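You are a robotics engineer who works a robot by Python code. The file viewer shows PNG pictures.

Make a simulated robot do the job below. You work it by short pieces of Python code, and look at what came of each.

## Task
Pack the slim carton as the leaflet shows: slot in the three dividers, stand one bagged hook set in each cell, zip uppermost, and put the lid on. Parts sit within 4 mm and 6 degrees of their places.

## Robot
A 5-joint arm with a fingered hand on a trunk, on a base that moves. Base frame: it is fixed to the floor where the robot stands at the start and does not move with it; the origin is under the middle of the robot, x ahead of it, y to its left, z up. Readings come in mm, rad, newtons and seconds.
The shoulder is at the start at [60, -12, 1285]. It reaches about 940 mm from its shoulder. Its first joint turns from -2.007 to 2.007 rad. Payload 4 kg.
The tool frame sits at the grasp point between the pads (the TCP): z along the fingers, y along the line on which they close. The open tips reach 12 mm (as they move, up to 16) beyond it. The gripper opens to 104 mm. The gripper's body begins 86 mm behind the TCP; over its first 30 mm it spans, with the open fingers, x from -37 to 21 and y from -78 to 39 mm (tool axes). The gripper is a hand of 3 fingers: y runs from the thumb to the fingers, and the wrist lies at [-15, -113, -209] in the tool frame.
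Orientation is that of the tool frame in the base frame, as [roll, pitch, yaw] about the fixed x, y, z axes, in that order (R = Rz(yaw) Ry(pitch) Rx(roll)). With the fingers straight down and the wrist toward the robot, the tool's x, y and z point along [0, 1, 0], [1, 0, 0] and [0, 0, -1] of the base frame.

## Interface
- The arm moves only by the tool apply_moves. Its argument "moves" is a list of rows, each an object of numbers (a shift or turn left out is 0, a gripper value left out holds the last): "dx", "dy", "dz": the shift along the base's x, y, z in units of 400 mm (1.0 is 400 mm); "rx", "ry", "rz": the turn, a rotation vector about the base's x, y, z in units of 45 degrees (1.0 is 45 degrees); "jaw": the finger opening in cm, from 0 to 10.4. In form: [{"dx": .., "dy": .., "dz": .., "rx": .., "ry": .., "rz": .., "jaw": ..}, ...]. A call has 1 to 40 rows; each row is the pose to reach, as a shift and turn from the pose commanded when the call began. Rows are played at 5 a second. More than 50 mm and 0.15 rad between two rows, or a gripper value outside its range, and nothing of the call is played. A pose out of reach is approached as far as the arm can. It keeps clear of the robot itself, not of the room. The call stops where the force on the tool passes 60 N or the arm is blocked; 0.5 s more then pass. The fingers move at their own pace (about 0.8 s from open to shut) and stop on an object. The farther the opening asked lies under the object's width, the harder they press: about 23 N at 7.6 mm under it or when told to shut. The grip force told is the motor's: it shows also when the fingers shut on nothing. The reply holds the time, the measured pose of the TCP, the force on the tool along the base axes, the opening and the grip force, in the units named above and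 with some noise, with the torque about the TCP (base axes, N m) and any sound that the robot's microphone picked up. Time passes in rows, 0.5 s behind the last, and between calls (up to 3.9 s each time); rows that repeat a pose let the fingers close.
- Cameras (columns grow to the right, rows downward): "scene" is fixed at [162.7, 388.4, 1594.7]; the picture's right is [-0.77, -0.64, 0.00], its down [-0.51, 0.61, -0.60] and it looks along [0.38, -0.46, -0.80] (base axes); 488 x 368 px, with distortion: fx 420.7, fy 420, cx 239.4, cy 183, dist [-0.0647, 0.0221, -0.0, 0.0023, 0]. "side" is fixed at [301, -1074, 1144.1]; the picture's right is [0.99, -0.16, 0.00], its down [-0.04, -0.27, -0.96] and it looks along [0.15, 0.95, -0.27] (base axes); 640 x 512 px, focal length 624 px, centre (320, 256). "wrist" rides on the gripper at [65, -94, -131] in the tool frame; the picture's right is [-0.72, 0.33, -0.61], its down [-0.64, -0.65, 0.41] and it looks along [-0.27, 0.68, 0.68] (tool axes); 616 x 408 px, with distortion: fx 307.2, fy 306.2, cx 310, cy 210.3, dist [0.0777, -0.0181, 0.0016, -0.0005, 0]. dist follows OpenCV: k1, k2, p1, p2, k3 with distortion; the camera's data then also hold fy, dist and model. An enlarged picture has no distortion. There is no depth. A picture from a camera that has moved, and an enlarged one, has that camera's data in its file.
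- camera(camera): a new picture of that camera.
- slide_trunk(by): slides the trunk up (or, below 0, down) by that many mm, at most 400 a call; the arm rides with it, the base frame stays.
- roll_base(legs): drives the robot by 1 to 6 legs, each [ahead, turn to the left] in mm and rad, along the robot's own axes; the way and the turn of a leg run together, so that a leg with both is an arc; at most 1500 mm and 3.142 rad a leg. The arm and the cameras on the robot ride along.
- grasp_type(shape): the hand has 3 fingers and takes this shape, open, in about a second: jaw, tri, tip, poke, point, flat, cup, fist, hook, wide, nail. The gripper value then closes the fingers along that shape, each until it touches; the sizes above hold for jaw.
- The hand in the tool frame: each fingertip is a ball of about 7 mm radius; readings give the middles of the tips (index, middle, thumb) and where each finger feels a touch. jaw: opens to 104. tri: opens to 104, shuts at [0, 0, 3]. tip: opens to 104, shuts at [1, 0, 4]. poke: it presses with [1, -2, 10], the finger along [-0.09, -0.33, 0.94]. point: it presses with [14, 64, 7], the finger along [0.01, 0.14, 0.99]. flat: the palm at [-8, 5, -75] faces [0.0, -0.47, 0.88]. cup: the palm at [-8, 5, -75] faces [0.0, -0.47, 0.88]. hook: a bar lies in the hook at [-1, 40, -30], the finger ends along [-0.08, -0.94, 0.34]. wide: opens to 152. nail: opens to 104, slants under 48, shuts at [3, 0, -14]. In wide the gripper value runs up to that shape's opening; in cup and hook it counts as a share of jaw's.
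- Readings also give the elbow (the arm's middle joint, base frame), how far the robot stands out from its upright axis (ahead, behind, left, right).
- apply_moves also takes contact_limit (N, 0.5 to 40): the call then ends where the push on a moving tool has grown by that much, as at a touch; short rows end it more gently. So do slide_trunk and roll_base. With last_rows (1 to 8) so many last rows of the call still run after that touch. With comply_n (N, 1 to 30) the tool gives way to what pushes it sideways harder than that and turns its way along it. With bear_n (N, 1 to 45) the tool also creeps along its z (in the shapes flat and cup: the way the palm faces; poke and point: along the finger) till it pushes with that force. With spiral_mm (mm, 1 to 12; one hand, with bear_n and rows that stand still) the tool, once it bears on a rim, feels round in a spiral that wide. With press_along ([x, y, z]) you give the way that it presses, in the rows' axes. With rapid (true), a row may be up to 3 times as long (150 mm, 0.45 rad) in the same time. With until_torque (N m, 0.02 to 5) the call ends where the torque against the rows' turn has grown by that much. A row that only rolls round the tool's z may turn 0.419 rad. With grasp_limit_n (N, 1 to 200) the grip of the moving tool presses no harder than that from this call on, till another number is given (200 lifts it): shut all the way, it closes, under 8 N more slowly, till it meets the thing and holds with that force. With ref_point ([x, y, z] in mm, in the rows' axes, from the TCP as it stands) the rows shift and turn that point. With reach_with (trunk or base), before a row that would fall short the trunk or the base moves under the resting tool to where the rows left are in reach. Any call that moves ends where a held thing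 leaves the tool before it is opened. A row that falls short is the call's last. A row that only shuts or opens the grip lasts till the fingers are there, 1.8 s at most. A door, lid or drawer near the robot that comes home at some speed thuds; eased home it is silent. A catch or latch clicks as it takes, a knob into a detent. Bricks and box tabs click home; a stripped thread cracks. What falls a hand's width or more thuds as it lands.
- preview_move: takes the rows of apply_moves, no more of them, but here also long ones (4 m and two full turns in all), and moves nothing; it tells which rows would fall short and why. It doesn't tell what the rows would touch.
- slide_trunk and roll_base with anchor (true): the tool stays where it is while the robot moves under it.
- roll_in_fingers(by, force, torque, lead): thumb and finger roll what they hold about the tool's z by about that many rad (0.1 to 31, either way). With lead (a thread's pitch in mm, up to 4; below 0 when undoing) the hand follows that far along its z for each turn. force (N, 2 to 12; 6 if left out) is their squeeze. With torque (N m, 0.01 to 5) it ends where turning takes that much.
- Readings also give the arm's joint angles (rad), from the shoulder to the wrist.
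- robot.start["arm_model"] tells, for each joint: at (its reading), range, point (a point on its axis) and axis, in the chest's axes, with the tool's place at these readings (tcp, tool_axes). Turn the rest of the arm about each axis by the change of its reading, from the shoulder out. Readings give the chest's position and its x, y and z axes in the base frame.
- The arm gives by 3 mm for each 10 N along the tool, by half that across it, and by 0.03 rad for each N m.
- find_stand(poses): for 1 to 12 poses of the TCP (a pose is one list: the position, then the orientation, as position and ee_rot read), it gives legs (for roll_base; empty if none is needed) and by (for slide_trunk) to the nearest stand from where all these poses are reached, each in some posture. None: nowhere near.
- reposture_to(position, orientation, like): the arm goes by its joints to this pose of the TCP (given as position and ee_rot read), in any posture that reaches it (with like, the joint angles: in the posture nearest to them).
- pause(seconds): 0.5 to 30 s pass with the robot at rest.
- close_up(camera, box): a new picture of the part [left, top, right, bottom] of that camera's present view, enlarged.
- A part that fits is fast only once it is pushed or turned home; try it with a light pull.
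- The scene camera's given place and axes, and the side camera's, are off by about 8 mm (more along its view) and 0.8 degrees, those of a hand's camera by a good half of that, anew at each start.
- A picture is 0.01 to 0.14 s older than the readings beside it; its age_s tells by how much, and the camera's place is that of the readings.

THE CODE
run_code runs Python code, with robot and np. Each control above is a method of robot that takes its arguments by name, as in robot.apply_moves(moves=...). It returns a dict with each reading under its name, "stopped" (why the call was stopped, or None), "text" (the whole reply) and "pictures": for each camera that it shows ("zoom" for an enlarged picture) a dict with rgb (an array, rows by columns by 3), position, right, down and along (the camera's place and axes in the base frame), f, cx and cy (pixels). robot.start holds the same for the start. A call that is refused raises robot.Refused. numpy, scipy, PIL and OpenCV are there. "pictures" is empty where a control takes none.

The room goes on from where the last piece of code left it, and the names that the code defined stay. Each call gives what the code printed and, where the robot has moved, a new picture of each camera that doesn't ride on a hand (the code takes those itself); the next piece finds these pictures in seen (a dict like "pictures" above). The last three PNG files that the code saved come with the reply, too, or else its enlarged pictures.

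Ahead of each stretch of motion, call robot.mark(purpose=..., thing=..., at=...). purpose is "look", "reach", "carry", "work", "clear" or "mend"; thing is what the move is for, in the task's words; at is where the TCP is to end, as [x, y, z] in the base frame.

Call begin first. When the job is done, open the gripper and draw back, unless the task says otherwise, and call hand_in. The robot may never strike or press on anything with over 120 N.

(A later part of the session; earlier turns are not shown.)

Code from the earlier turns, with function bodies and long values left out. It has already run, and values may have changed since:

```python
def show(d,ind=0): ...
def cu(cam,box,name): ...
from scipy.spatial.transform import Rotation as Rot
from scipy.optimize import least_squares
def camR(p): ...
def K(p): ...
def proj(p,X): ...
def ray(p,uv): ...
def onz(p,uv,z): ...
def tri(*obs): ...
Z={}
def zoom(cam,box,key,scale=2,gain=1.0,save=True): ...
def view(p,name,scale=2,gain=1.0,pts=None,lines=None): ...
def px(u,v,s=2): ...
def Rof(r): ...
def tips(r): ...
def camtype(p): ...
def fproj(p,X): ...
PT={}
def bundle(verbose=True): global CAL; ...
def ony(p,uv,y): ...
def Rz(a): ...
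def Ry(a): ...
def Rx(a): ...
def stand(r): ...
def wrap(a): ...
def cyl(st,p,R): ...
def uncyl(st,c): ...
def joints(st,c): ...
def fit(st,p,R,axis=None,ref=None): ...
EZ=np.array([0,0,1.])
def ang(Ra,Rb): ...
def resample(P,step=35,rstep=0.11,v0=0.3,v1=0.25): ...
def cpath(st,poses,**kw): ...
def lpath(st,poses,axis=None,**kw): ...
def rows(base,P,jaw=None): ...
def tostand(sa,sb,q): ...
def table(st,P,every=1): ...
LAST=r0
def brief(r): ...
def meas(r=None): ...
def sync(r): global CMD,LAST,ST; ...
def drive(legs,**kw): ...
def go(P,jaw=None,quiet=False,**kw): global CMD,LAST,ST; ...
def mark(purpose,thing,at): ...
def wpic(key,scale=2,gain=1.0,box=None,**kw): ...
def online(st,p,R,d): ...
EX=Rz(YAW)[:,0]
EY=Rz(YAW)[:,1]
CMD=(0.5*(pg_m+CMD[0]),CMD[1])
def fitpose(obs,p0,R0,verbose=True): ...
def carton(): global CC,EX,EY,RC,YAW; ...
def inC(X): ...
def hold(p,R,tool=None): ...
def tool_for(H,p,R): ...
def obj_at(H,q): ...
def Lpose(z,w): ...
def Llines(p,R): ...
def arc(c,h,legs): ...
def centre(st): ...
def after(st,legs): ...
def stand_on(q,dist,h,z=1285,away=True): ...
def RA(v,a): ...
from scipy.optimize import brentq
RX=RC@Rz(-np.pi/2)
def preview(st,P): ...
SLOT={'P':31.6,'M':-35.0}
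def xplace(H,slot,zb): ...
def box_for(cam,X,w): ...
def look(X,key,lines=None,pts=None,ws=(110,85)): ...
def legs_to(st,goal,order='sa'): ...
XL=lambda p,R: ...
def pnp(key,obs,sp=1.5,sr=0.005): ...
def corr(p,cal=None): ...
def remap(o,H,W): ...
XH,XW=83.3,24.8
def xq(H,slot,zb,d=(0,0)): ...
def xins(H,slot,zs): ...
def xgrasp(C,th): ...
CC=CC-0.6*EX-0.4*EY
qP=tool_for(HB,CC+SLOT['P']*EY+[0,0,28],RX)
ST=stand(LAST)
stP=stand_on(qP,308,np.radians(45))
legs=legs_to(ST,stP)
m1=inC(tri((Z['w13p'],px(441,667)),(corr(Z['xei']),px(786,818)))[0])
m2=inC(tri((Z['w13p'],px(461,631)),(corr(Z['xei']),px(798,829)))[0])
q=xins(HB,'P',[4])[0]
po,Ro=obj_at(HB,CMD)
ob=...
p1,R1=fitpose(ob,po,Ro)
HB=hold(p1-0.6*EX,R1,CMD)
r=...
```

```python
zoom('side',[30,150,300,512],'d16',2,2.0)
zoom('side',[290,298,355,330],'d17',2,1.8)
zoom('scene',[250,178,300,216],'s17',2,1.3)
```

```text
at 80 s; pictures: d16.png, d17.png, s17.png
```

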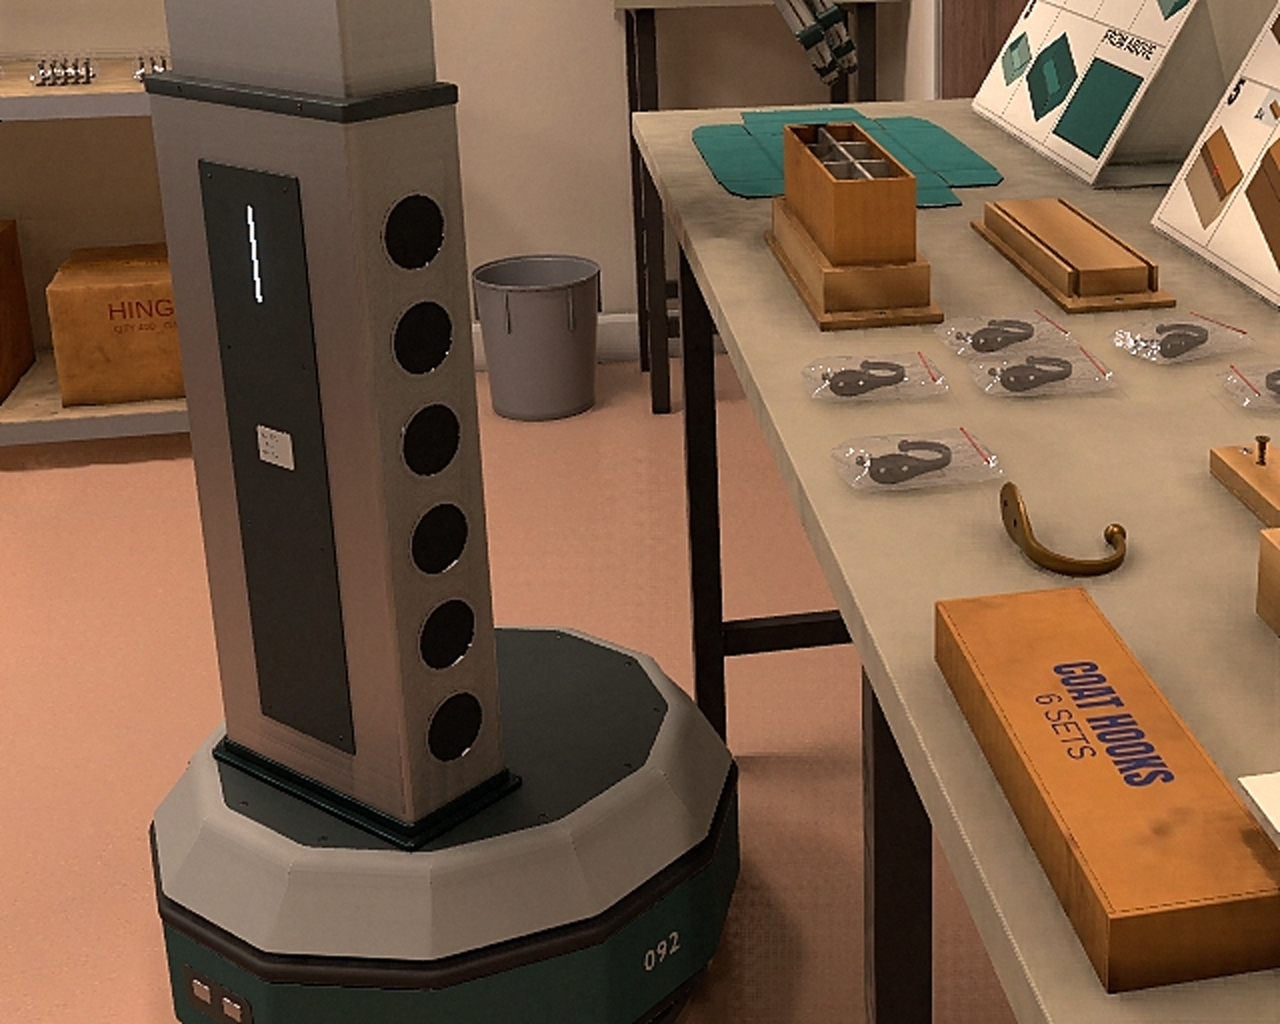

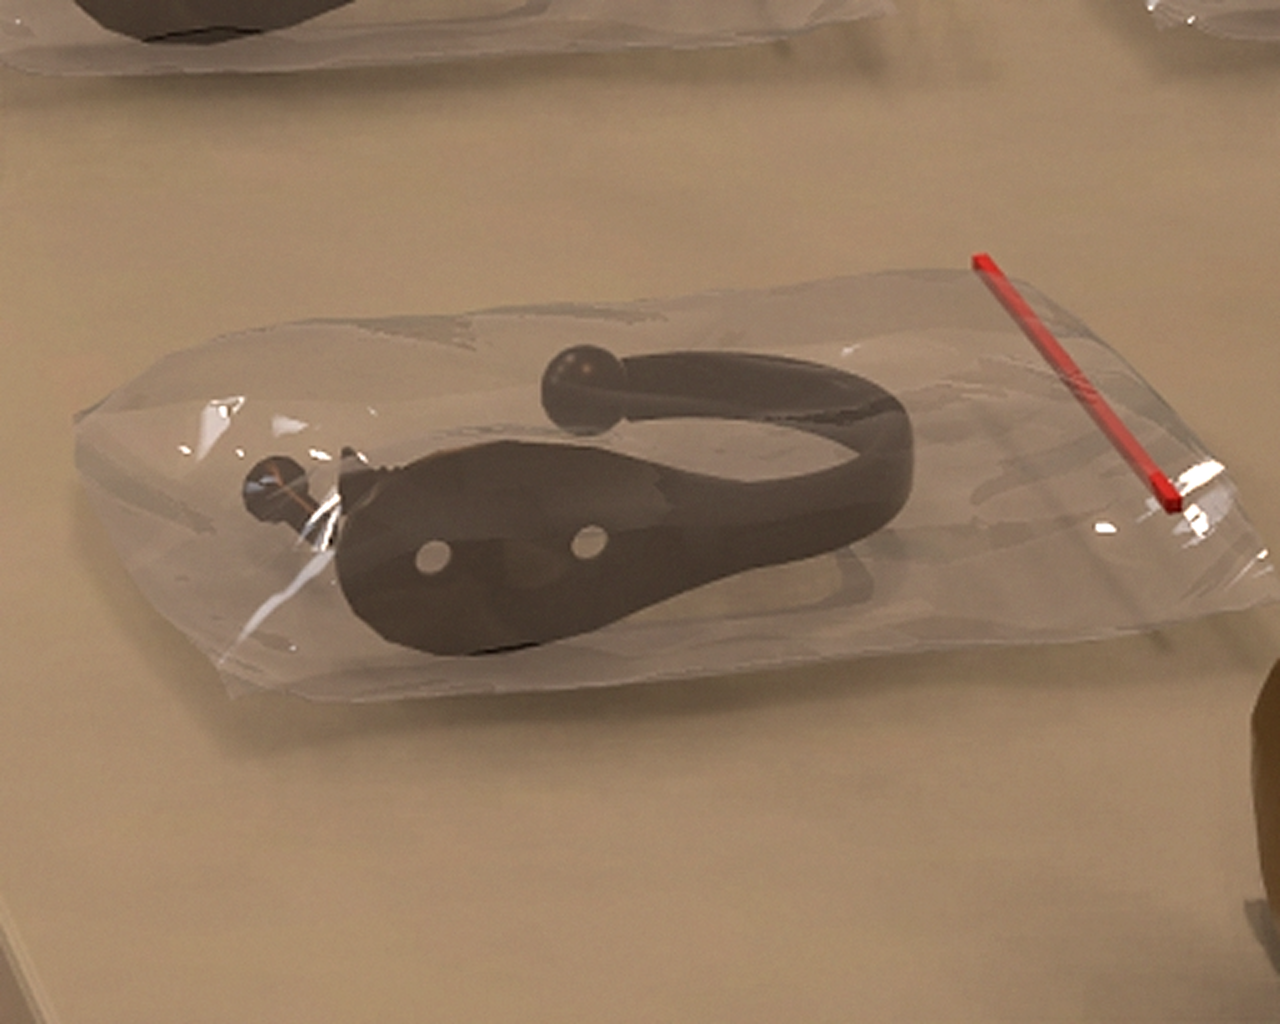

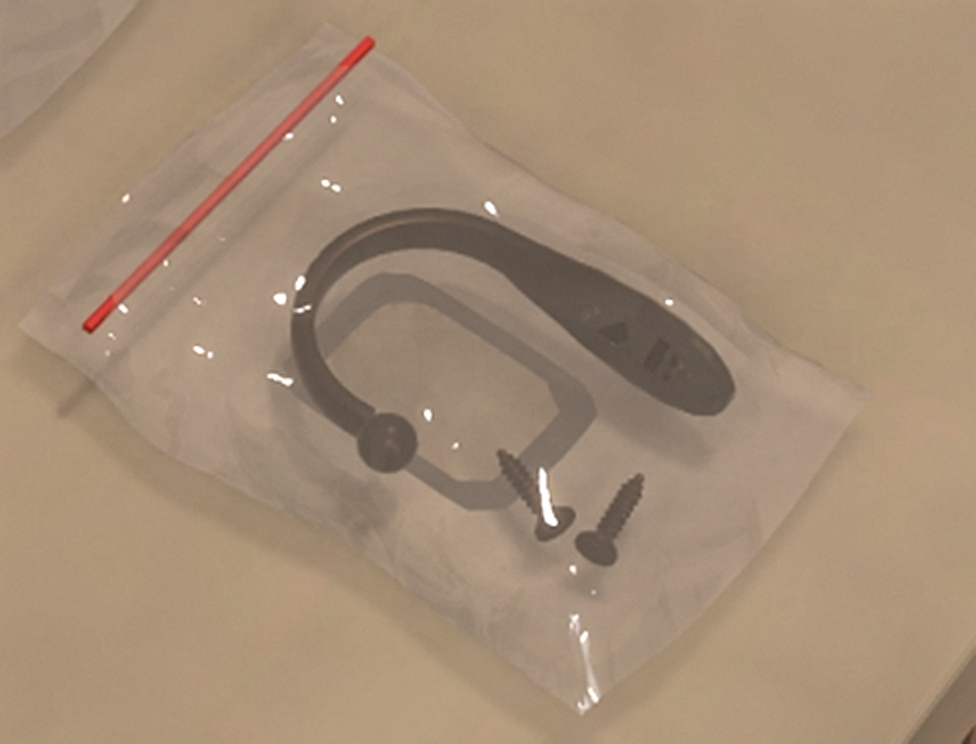

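```python
ST=stand(LAST);c=corr(Z['d16']);cen=centre(ST)
def rob(x,y,z): return np.r_[cen,0]+Rz(ST[3])@[x,y,z]
def res(v):
    xf,xb,w,z1,z2=v; r=[]
    for X,uv in (((xb,w,z1),(144,76)),((xb,-w,z1),(344,104)),((xf,-w,z1),(457,87)),((xb,w,z2),(214,752)),((xb,-w,z2),(413,845)),((xf,-w,z2),(522,782))):
        r+=list(fproj(c,rob(*X))[0]-px(*uv))
    return r
s=least_squares(res,[-50,-200,150,950,250]);print(s.x,np.abs(s.fun).max())
BAG={}
for i in range(1,7):
    zp,zm,b=PT[f'b{i}_zp'],PT[f'b{i}_zm'],PT[f'b{i}_ball']; m=(zp+zm)/2; w=(zp-zm);w[2]=0;w/=np.linalg.norm(w)
    l=np.cross(w,EZ)
    if l@(m-b)<0: l,w=-l,-w
    BAG[i]=(np.r_[m[:2],801.4],np.array([l,w,EZ]).T); print(i,m,np.degrees(np.arctan2(l[1],l[0])),(b-BAG[i][0])@BAG[i][1])
c=corr(Z['s17'])
print([((onz(c,px(*uv),806.6)-BAG[2][0])@BAG[2][1]).round(1) for uv in ((19,327),(327,20),(872,394),(583,714),(160,447),(530,172),(330,520),(740,310))])
print([((onz(c,px(*uv),801.4)-BAG[2][0])@BAG[2][1]).round(1) for uv in ((395,274),(596,410),(470,510),(280,385))])
print([((PT[k]-BAG[int(k[1])][0])@BAG[int(k[1])][1]).round(1) for k in PT if k[0]=='b' and '_c' in k])
```

```text
[ -40.785 -161.317  137.408  913.514  259.658] 3.872402465202356
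1 [568.935   2.335 813.703] 9.273438276906042 [-34.67   15.738   9.399]
2 [473.428 -75.43  813.692] 0.5711080470979379 [-34.729  15.791   9.372]
3 [575.052 -81.717 813.688] 1.4988943846773817 [-34.63   15.855   9.428]
4 [ 476.912 -211.371  813.685] 5.2380235330923055 [-34.589  15.573   9.308]
5 [676.023 -17.373 813.718] 22.65602495217602 [-34.665  15.404   9.31 ]
6 [ 654.749 -131.062  813.655] 178.57474086081825 [-34.662  15.37    9.275]
[array([ 9. , 27.7,  5.2]), array([  8.5, -30.4,   5.2]), array([-72.1, -27.9,   5.2]), array([-72.2,  28.5,   5.2]), array([-13.8,  30.5,   5.2]), array([-23.2, -28. ,   5.2]), array([-34.7,  25.9,   5.2]), array([-53.6, -27.7,   5.2])]
[array([-17.9,  -9.3,   0. ]), array([-47.3,  -8.8,  -0. ]), array([-44.4,  11.6,  -0. ]), array([-17.2,  11.8,   0. ])]
[array([-71.6,  29.1,   5.5]), array([  8.5, -29.9,   5.5]), array([ 9.4, 27.2,  6. ]), array([-71.9,  27.6,   5.6]), array([-72.1,  28.7,   5.1]), array([-72. , -28.3,   5. ])]
at 80 s; pictures: none, as the robot has not moved
```

```python
def bgrasp(i,t,xb=-17,h=13.5,sgn=-1):
    o,B=BAG[i]; y=np.array([0,sgn,0.]); z=np.array([np.sin(t),0,-np.cos(t)]); R=B@np.array([np.cross(y,z),y,z]).T
    low=min((R@np.array(v))[2] for v in ([6,0,4],[-11,0,4]))+4
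    return o+B@[xb,0,0]+[0,0,h-low]-(R[:,2]*4*[1,1,0]),R
RB=RC@np.array([[0,0,1],[0,1,0],[-1,0,0.]]).T   # bag axes when standing: L up, W along carton, top face to the robot
CELLY={'L':(SLOT['P']+1.5+99.3)/2,'M':(SLOT['P']+SLOT['M'])/2,'R':(SLOT['M']-1.5-99.3)/2}
def cell(name,zb): return CC+(13.9 if name[0]=='f' else -13.9)*EX+CELLY[name[1]]*EY+[0,0,zb]
def bagpose(i): o,B=BAG[i]; return o+B@[-72,0,9.35],B   # origin: middle of the bottom end
stK=np.array([395,434,1285,np.radians(4)])
print(CELLY)
for i,cn in ((2,'fM'),(4,'fR'),(5,'fL'),(3,'nR'),(1,'nM')):
    t=brentq(lambda t:cyl(stK,*bgrasp(i,t))[1],-.4,.6); q=bgrasp(i,t); c=cyl(stK,*q)[0]
    H=hold(*bagpose(i),q); qp=tool_for(H,cell(cn,-25),RB)
    st=stand_on(qp,330,0); 
    print(i,cn,round(np.degrees(t),1),q[0].round(),c[1].round(),joints(stK,c).round(2),'| place',qp[0].round(),st.round(),joints(st,cyl(st,*qp)[0]).round(2))
    preview(stK,[(q[0]+[0,0,z],q[1]) for z in (80,40,0)]); preview(st,[(qp[0]+[0,0,z],qp[1]) for z in (60,30,0)])
```

```text
{'L': np.float64(66.14658269409867), 'M': np.float64(-1.553417305901334), 'R': -67.7}
2 fM 3.2 [456. -76. 816.] 398.0 [ 1.56  1.2   1.86 -0.56  0.09] | place [464. 175. 927.] [ -29.  452. 1285.    0.] [ 0.57  1.54  1.73 -1.75  1.6 ]
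2 lead rows; every row is in reach
5 lead rows; every row is in reach
4 fR -0.6 [ 460. -213.  815.] 537.0 [ 1.56  1.35  1.31 -0.16 -0.02] | place [470. 109. 928.] [ -25.  386. 1285.    0.] [ 0.57  1.5   1.78 -1.7   1.56]
3 lead rows; every row is in reach
5 lead rows; every row is in reach
5 fL 4.0 [660. -24. 816.] 413.0 [ 1.15  1.21  1.8  -0.52  0.12] | place [459. 243. 927.] [ -34.  519. 1285.    0.] [ 0.57  1.55  1.72 -1.76  1.61]
3 lead rows; every row is in reach
5 lead rows; every row is in reach
3 nR 10.3 [557. -82. 817.] 418.0 [ 1.38  1.22  1.78 -0.53  0.29] | place [440. 107. 927.] [ -47.  386. 1285.    0.] [ 0.58  1.62  1.65 -1.84  1.68]
2 lead rows; every row is in reach
5 lead rows; every row is in reach
1 nM 6.1 [552.  -0. 816.] 344.0 [ 1.34  1.18  2.02 -0.71  0.17] | place [436. 173. 927.] [ -55.  450. 1285.    0.] [ 0.57  1.57  1.7  -1.79  1.63]
3 lead rows; every row is in reach
5 lead rows; every row is in reach
at 80 s; pictures: scene, side
```

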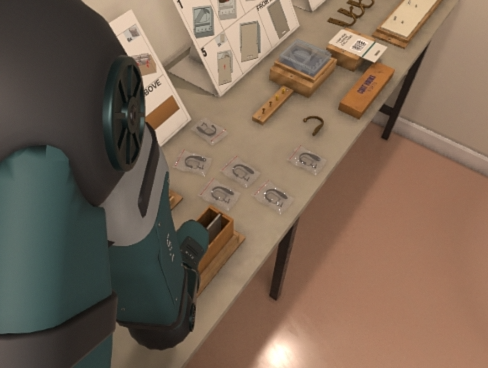

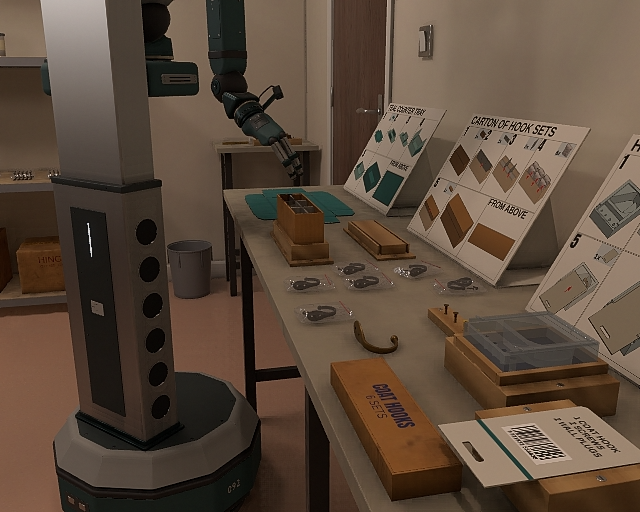

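```python
def legs_ta(st,goal):
    "turn on the spot, then one arc"
    d=centre(goal)-centre(st); L=np.linalg.norm(d); a=np.arctan2(d[1],d[0])
    if abs(wrap(a-goal[3]))>np.pi/2: a+=np.pi; L=-L
    t=2*wrap(goal[3]-a); return [[0,wrap(goal[3]-t-st[3])],[L/np.sinc(t/2/np.pi),t]]
def clear(st,legs,n=20):
    "least gaps: base to table legs, column to table edge"
    g1=g2=1e9
    for L,t in legs:
        for u in np.linspace(0,1,n):
            s=after(st,[[L*u,t*u]]); c=centre(s)
            for leg in ([348,842],[383,842],[500,850],[421,-172],[421,-207],[456,-172],[560,-165]):
                v=Rz(-s[3])[:2,:2]@(leg-c); a=np.arctan2(v[1],v[0]); g1=min(g1,np.linalg.norm(v)-1/np.hypot(np.cos(a)/297,np.sin(a)/330))
            for k in ([-41,137],[-41,-137],[-161,137],[-161,-137]):
                x=c+Rz(s[3])[:2,:2]@k; g2=min(g2,367.7-0.071*x[1]-x[0])
        st=after(st,[[L,t]])
    return round(g1),round(g2)
ST=stand(LAST); stK=np.array([390,434,1285,np.radians(4)])
legs=legs_ta(ST,stK);print(legs,after(ST,legs),clear(ST,legs))
assert min(clear(ST,legs))>25
mark('reach','first bagged hook set',bgrasp(2,0.06)[0])
r=drive(legs)
t=brentq(lambda t:cyl(ST,*bgrasp(2,t))[1],-.4,.6); q=bgrasp(2,t); print(np.degrees(t),q[0])
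P=cpath(ST,[CMD,(q[0]+[0,0,60],q[1]),(q[0]+[0,0,28],q[1])],step=35);table(ST,P,2)
```

```text
[[0, np.float64(-1.7696527806456632)], [np.float64(272.4679127788712), np.float64(1.0279031555814937)]] [ 390.    434.   1285.1     0.07] (63, 48)
{'stopped': None, 'time': 87.3, 'position': [372.6, -53.4, 958.1], 'ee_rot': [3.086, -0.52, -0.638], 'force': [-0.4, 0.7, 0.6], 'wrist_torque': [-0.02, 0.0, -0.03], 'opening': 15.6, 'finger_force': 0.1, 'fingertips': [[5.8, 15.1, 4.3], [-10.6, 15.6, 3.3], [0.3, -16.5, 2.9]], 'joint angles': [1.758, 0.855, 0.0, 2.269, 0.0, -0.831, 0.728], 'robot x, y, heading': [326.8, 438.0, 0.078], 'chest position': [327.8, 433.9, 1285.0]}
stand [ 387.584  438.958 1285.042    0.084] [286.0, 286.0, 326.0, 519.0]
3.7413469069475944 [456.168 -75.602 815.609]
[379. -55. 955.] W [ 359.  110. 1126.] [ 1.74  0.86  2.25 -0.8   0.69]
[397. -61. 944.] W [ 373.   92. 1125.] [ 1.7   0.87  2.2  -0.71  0.55]
[419. -67. 930.] W [ 390.   71. 1122.] [ 1.65  0.89  2.13 -0.62  0.39]
[440. -72. 912.] W [ 410.   52. 1113.] [ 1.6   0.93  2.05 -0.53  0.23]
[456. -76. 875.] W [ 426.   38. 1082.] [ 1.56  1.03  1.95 -0.49  0.11]
[456. -76. 844.] W [ 426.   38. 1051.] [ 1.56  1.12  1.89 -0.52  0.11]
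at 87 s; pictures: scene, side
```

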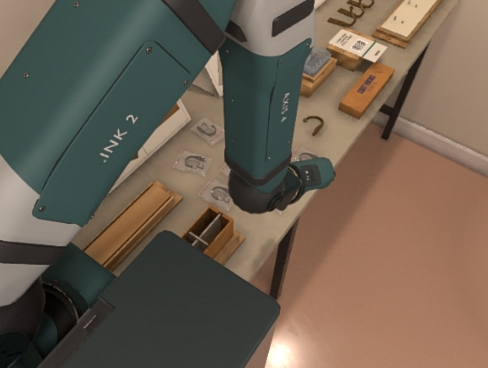

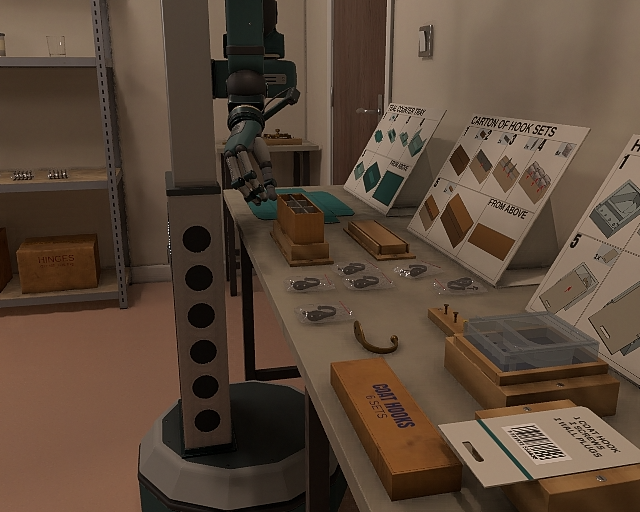

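```python
r=go(P,list(np.linspace(28,76,len(P)-3))+[76]*3)
def BL(p,R):
    "bag box outline; origin: middle of the bottom end"
    o=[[0,-28.5,-4],[81,-28.5,-4],[81,28.5,-4],[0,28.5,-4],[0,-28.5,-4]]; zp=[[72,-26.5,2.95],[72,26.5,2.95]]
    return [[p+R@np.array(v) for v in L] for L in (o,zp)]
look(q[0]+[0,0,20],'ba',lines=BL(*bagpose(2)),pts=tips(r),ws=(120,0))
wpic('w16',2,1.3,lines=BL(*bagpose(2)),pts=tips(r))
```

```text
{'stopped': None, 'time': 90.5, 'position': [456.6, -76.4, 842.9], 'ee_rot': [-3.141, -0.066, 0.008], 'force': [0.8, -0.1, -0.4], 'wrist_torque': [0.02, -0.01, 0.01], 'opening': 76.9, 'finger_force': 0.0, 'fingertips': [[6.6, 45.9, 4.4], [-10.7, 44.7, 4.7], [-0.5, -45.6, 2.1]], 'joint angles': [1.56, 1.126, 0.0, 1.894, 0.0, -0.527, 0.11], 'robot x, y, heading': [326.7, 438.0, 0.079], 'chest position': [328.5, 432.7, 1285.1]}
   {"joints allow a turn about the tool's z of": [0.0, 0.0]}
  err [ 0.4 -0.8 -0.7] [ 0.03 -0.04 -0.11] stand now [ 388.284  437.8   1285.1      0.085]
at 91 s; pictures: scene, side, bai.png, w16.png
```

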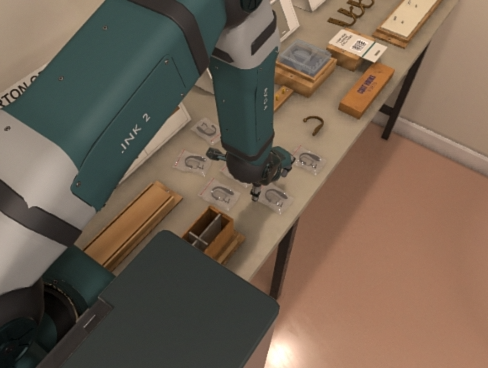

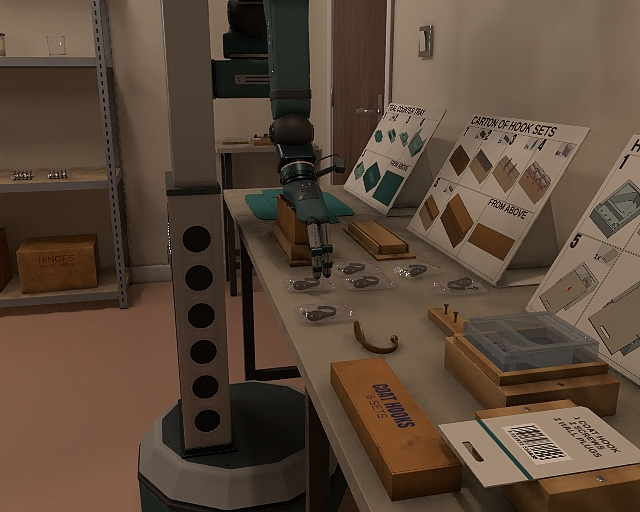

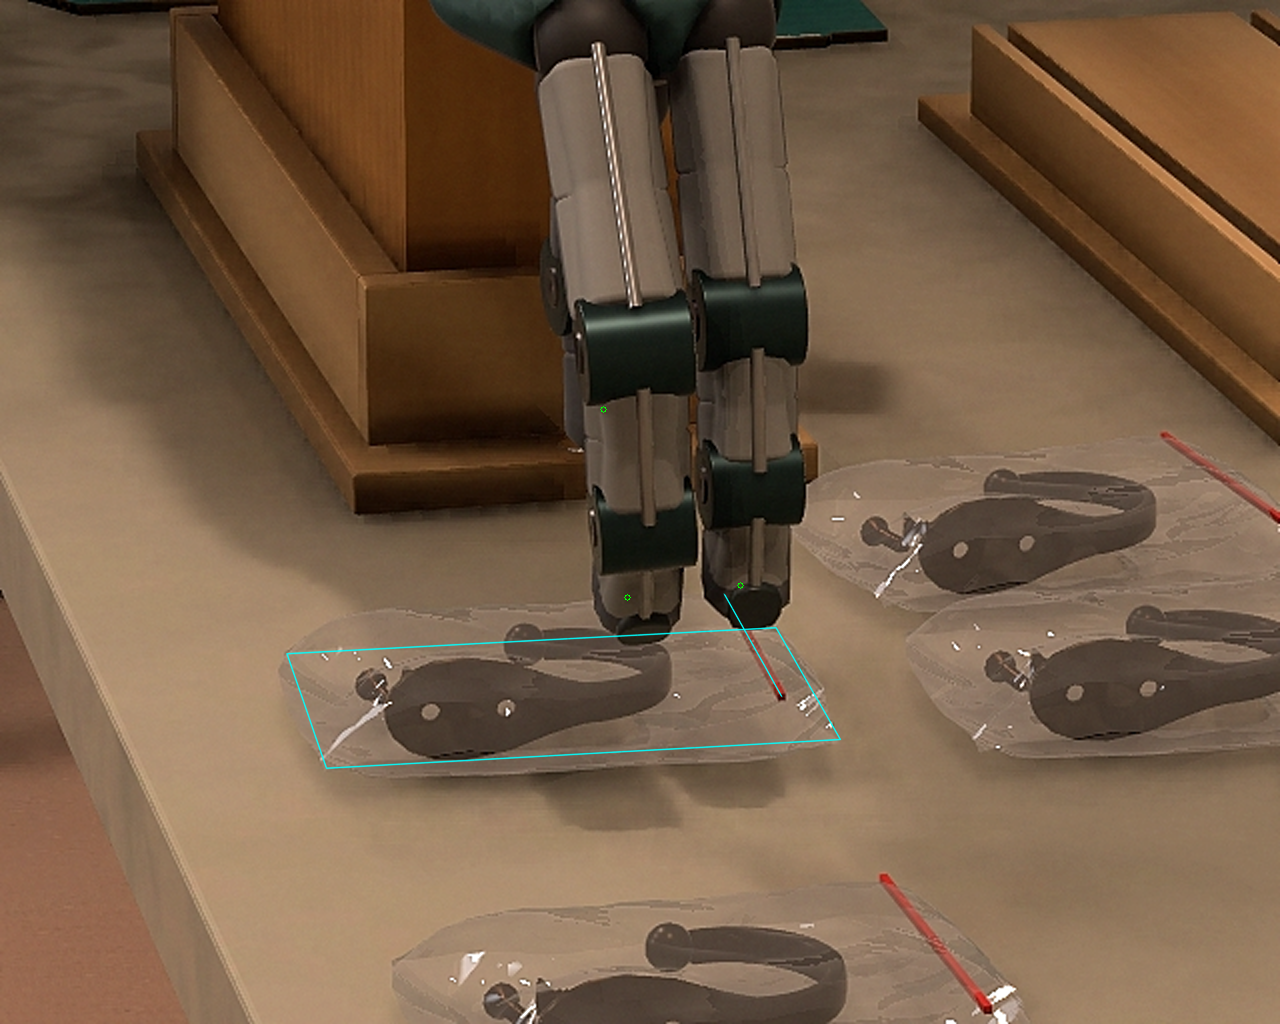

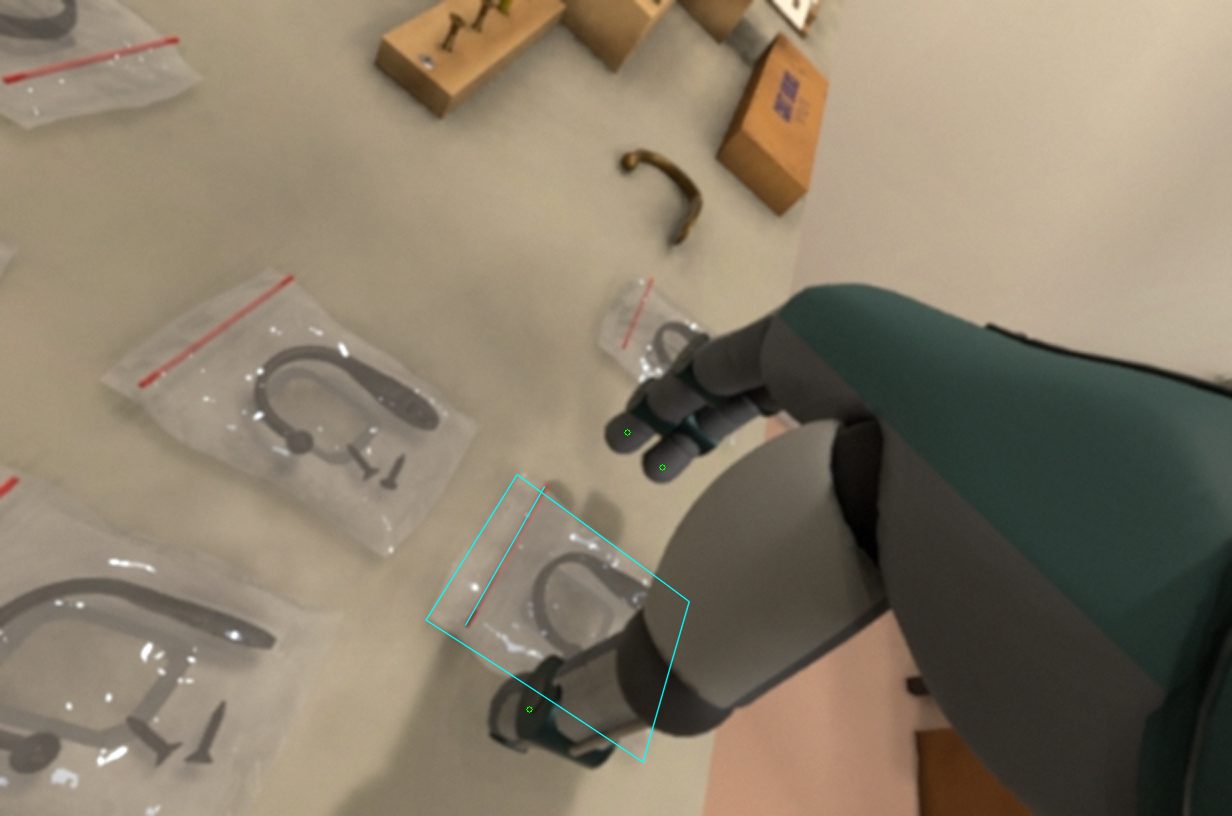

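```python
P=[(q[0]+[0,0,z],q[1]) for z in (22,16,11,7,4,2,0.5,-0.5)]
r=go(P,[76,76,74,72,72,72,72,72],contact_limit=3)
r=go([CMD],0,grasp_limit_n=15)
look(q[0]+[0,0,10],'bb',lines=BL(*bagpose(2)),pts=tips(r),ws=(90,0))
wpic('w17',2,1.3,box=[170,190,400,400],lines=BL(*bagpose(2)),pts=tips(r))
```

```text
{'stopped': None, 'time': 92.7, 'position': [456.1, -75.9, 814.7], 'ee_rot': [-3.141, -0.066, 0.006], 'force': [0.2, -0.4, 0.1], 'wrist_torque': [-0.01, -0.03, 0.0], 'opening': 73.6, 'finger_force': 0.1, 'fingertips': [[5.7, 43.7, 3.6], [-10.7, 42.9, 4.2], [-0.4, -44.3, 3.2]], 'joint angles': [1.56, 1.206, 0.0, 1.838, 0.0, -0.552, 0.11], 'robot x, y, heading': [326.7, 438.0, 0.079], 'chest position': [328.5, 432.7, 1285.0]}
   {"joints allow a turn about the tool's z of": [0.0, 0.0]}
  err [-0.1 -0.3 -0.4] [ 0.03 -0.04 -0.23] stand now [ 388.284  437.8   1285.       0.085]
{'stopped': None, 'time': 94.4, 'position': [456.8, -74.6, 814.4], 'ee_rot': [-3.141, -0.066, 0.008], 'force': [0.5, -0.6, 1.4], 'wrist_torque': [0.01, 0.0, 0.0], 'opening': 48.0, 'finger_force': 4.6, 'fingertips': [[6.4, 29.0, 3.6], [-11.2, 30.5, 3.9], [-0.1, -33.7, 2.7]], 'joint angles': [1.56, 1.204, 0.0, 1.84, 0.0, -0.552, 0.11], 'robot x, y, heading': [326.7, 438.0, 0.079], 'chest position': [328.5, 432.8, 1285.1]}
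   {'mean force': [0.1, 0.02, 0.44], 'touch': [[5.5, 23.9, 6.1], [-10.9, 25.3, 6.6], [0.3, -31.7, 5.3]], "joints allow a turn about the tool's z of": [0.0, 0.0]}
  err [ 0.6  1.  -0.7] [ 0.03 -0.04 -0.11] stand now [ 388.284  437.9   1285.1      0.085]
at 94 s; pictures: scene, side, bbi.png, w17.png
```

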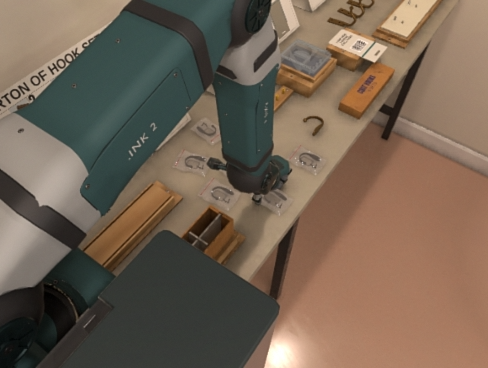

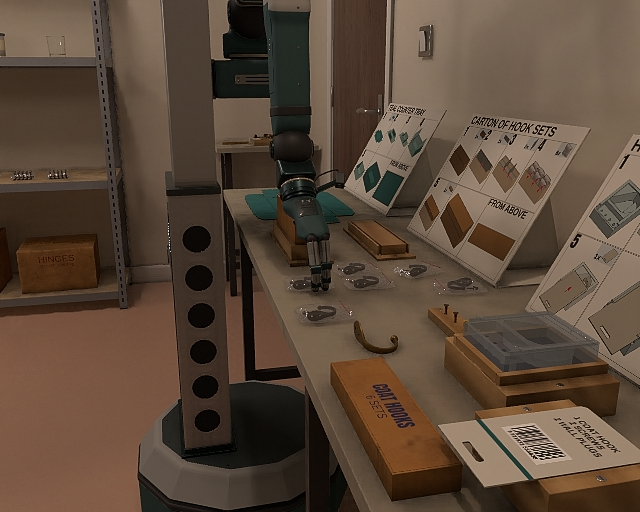

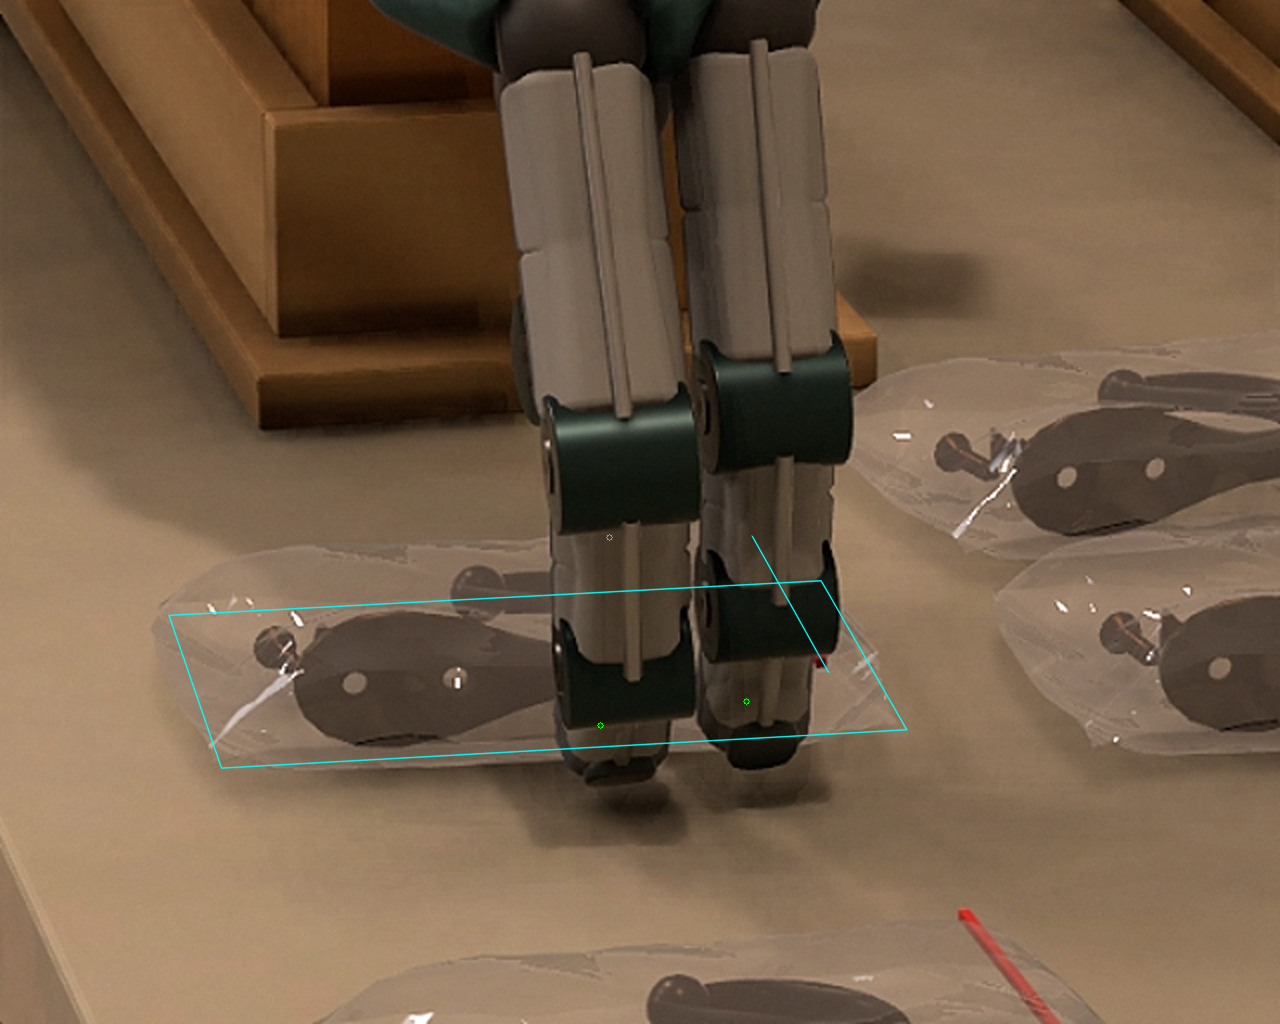

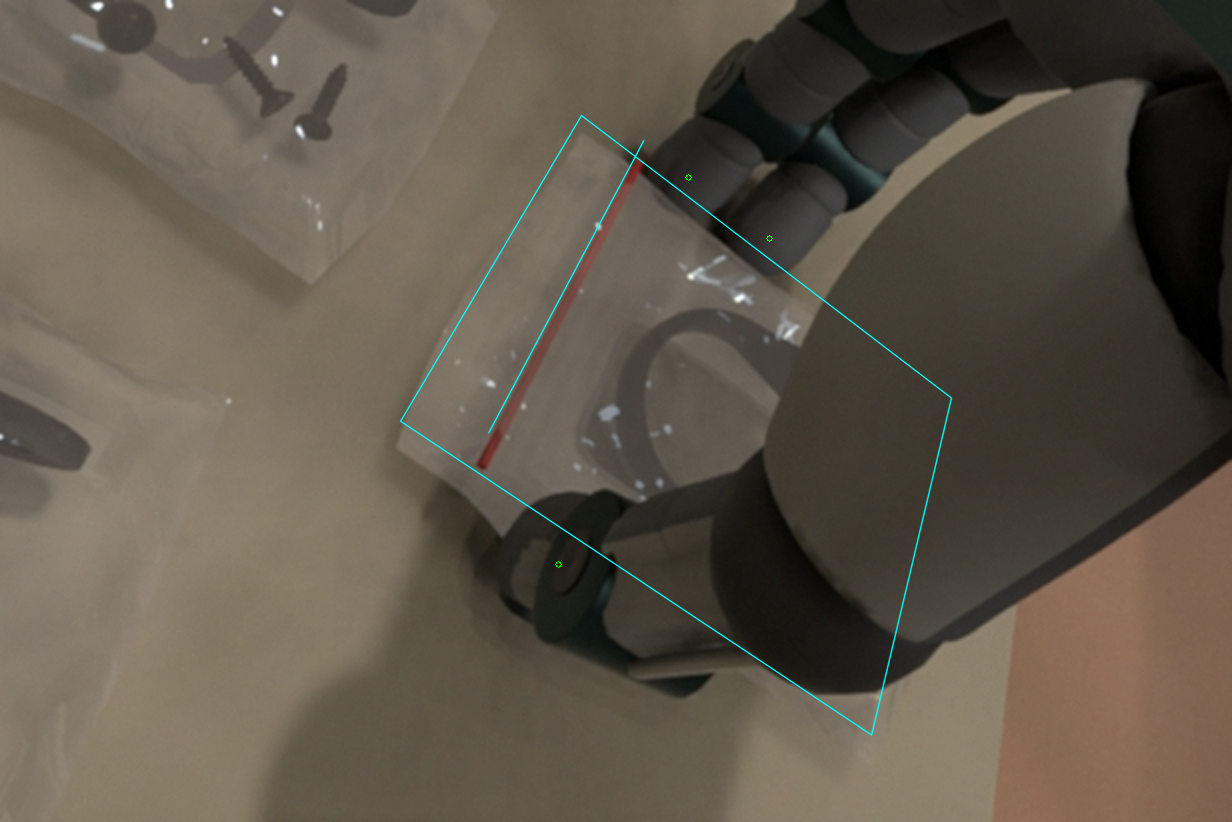

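```python
mark('mend','first bagged hook set',q[0]-[0,0,3])
P=[(q[0]+[0,0,z],q[1]) for z in (-0.5,-1.5,-2.5,-3.2,-3.9,-4.5,-5)]
r=go(P,62,contact_limit=2.5)
zoom('side',box_for('side',q[0],60),'a',2,2.0)
```

```text
{'stopped': "stopped in row 6: the force on the tool changed by as much as was asked; the commanded pose now lies on the row's line, as far along as the tool got", 'time': 96.8, 'position': [455.6, -76.4, 811.8], 'ee_rot': [3.141, -0.066, 0.008], 'force': [-0.4, 0.2, 1.6], 'wrist_torque': [-0.02, 0.02, -0.03], 'opening': 62.3, 'finger_force': 0.1, 'fingertips': [[6.3, 37.9, 3.7], [-11.4, 38.2, 3.9], [-0.1, -38.9, 2.9]], 'joint angles': [1.562, 1.211, 0.0, 1.834, 0.0, -0.553, 0.108], 'robot x, y, heading': [326.7, 438.0, 0.079], 'chest position': [328.5, 432.8, 1285.0]}
   {'touch': [None, [-16.1, 36.9, 12.0], None], "joints allow a turn about the tool's z of": [0.0, 0.0], 'stopped in row 6': "the force on the tool changed by as much as was asked; the commanded pose now lies on the row's line, as far along as the tool got"}
  err [-0.6 -0.8  1.2] [-0.03 -0.04 -0.11] stand now [ 388.284  437.9   1285.       0.085]
at 97 s; pictures: scene, side, a.png
```

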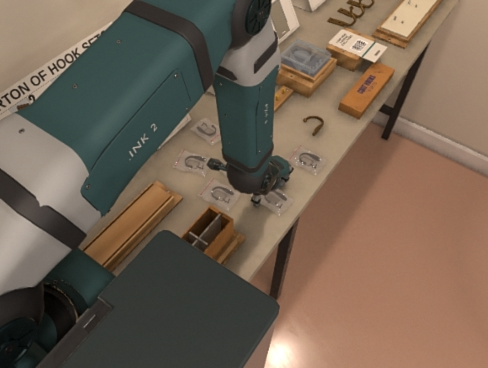

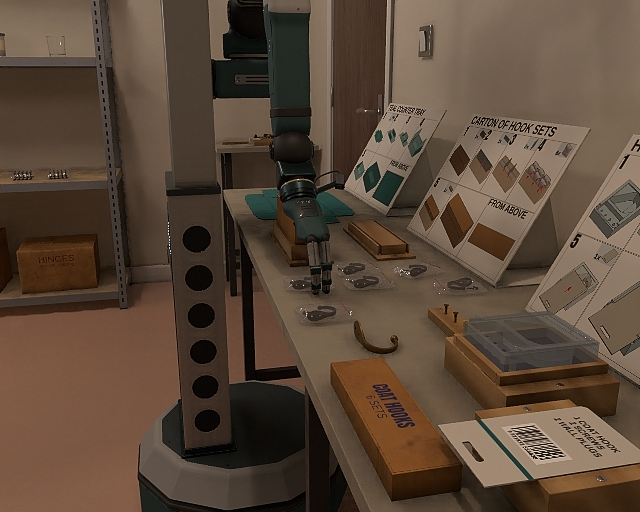

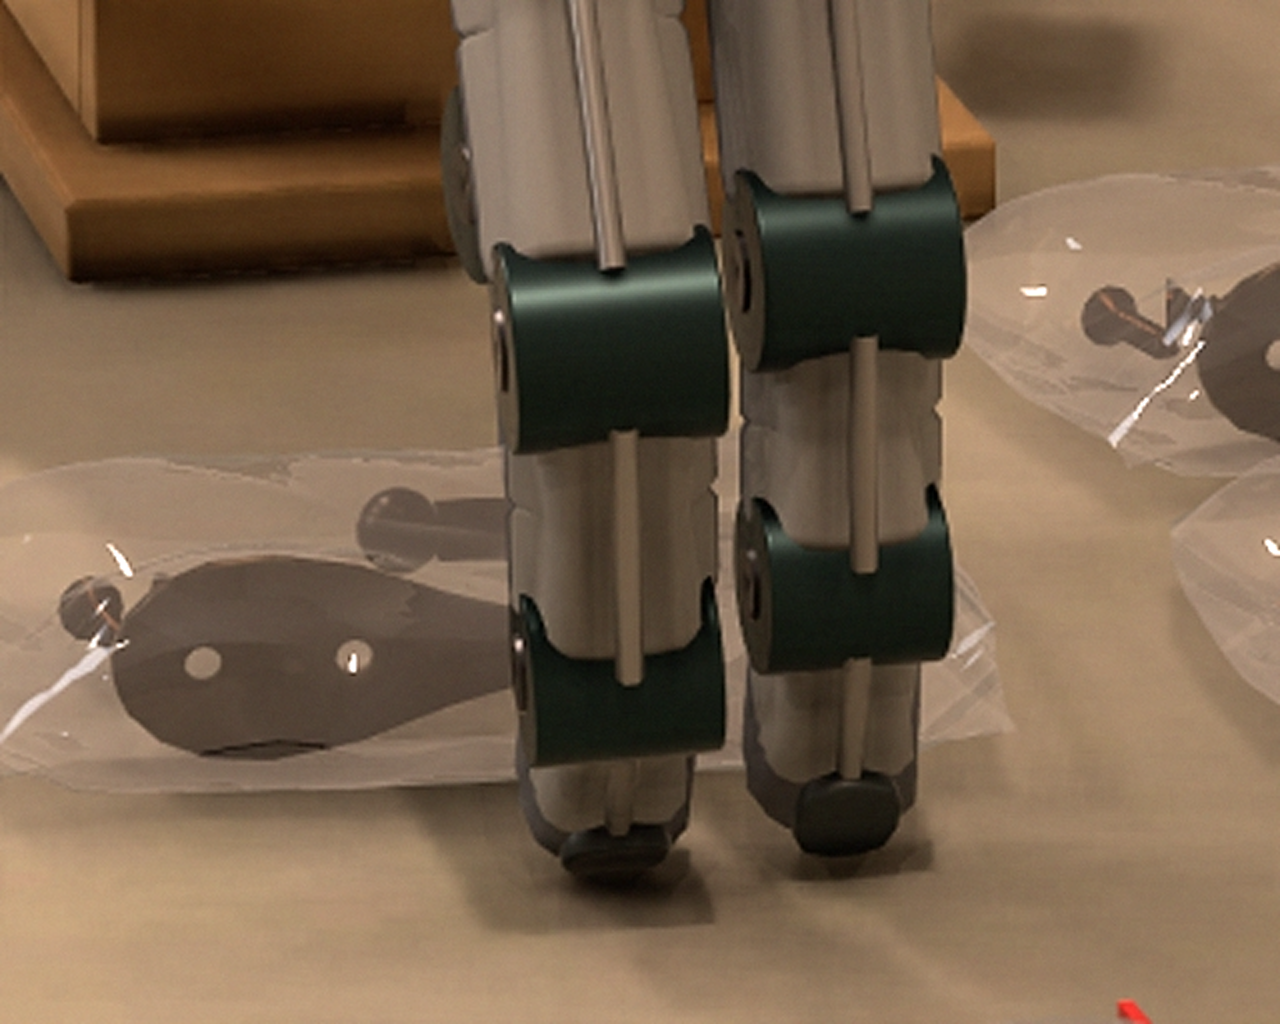

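```python
p0,R0=CMD; piv=p0+R0@[-11,37,12]; Q=RA(R0[:,0],np.radians(-1.3))
q2=fit(ST,piv+Q@(p0-piv),Q@R0,axis=EZ)[:2]
print('thumb drop',(q2[0]+q2[1]@[0,-37,3]-p0-R0@[0,-37,3]))
r=go([q2,q2],[62,0],grasp_limit_n=15)
look(q[0]+[0,0,10],'bb',lines=BL(*bagpose(2)),pts=tips(r),ws=(90,0))
wpic('w17',2,1.3,box=[170,190,400,400],lines=BL(*bagpose(2)),pts=tips(r))
```

```text
thumb drop [-0.045  0.185 -1.678]
{'stopped': None, 'time': 97.8, 'position': [456.5, -75.0, 813.6], 'ee_rot': [3.121, -0.067, 0.011], 'force': [0.1, 0.9, 2.7], 'wrist_torque': [-0.04, 0.02, 0.0], 'opening': 52.4, 'finger_force': 5.1, 'fingertips': [[6.3, 33.2, 4.2], [-11.0, 33.9, 3.5], [-0.1, -34.4, 3.7]], 'joint angles': [1.56, 1.216, 0.0, 1.845, 0.0, -0.588, 0.106], 'robot x, y, heading': [326.7, 438.0, 0.079], 'chest position': [328.4, 433.1, 1285.1]}
   {'touch': [[5.7, 29.7, 7.0], [-12.0, 29.6, 6.0], [-0.2, -28.9, 5.5]], "joints allow a turn about the tool's z of": [0.0, 0.0]}
  err [0.8 1.1 2.6] [ 0.15 -0.06 -0.06] stand now [ 388.184  438.2   1285.1      0.085]
at 98 s; pictures: scene, side, bbi.png, w17.png
```

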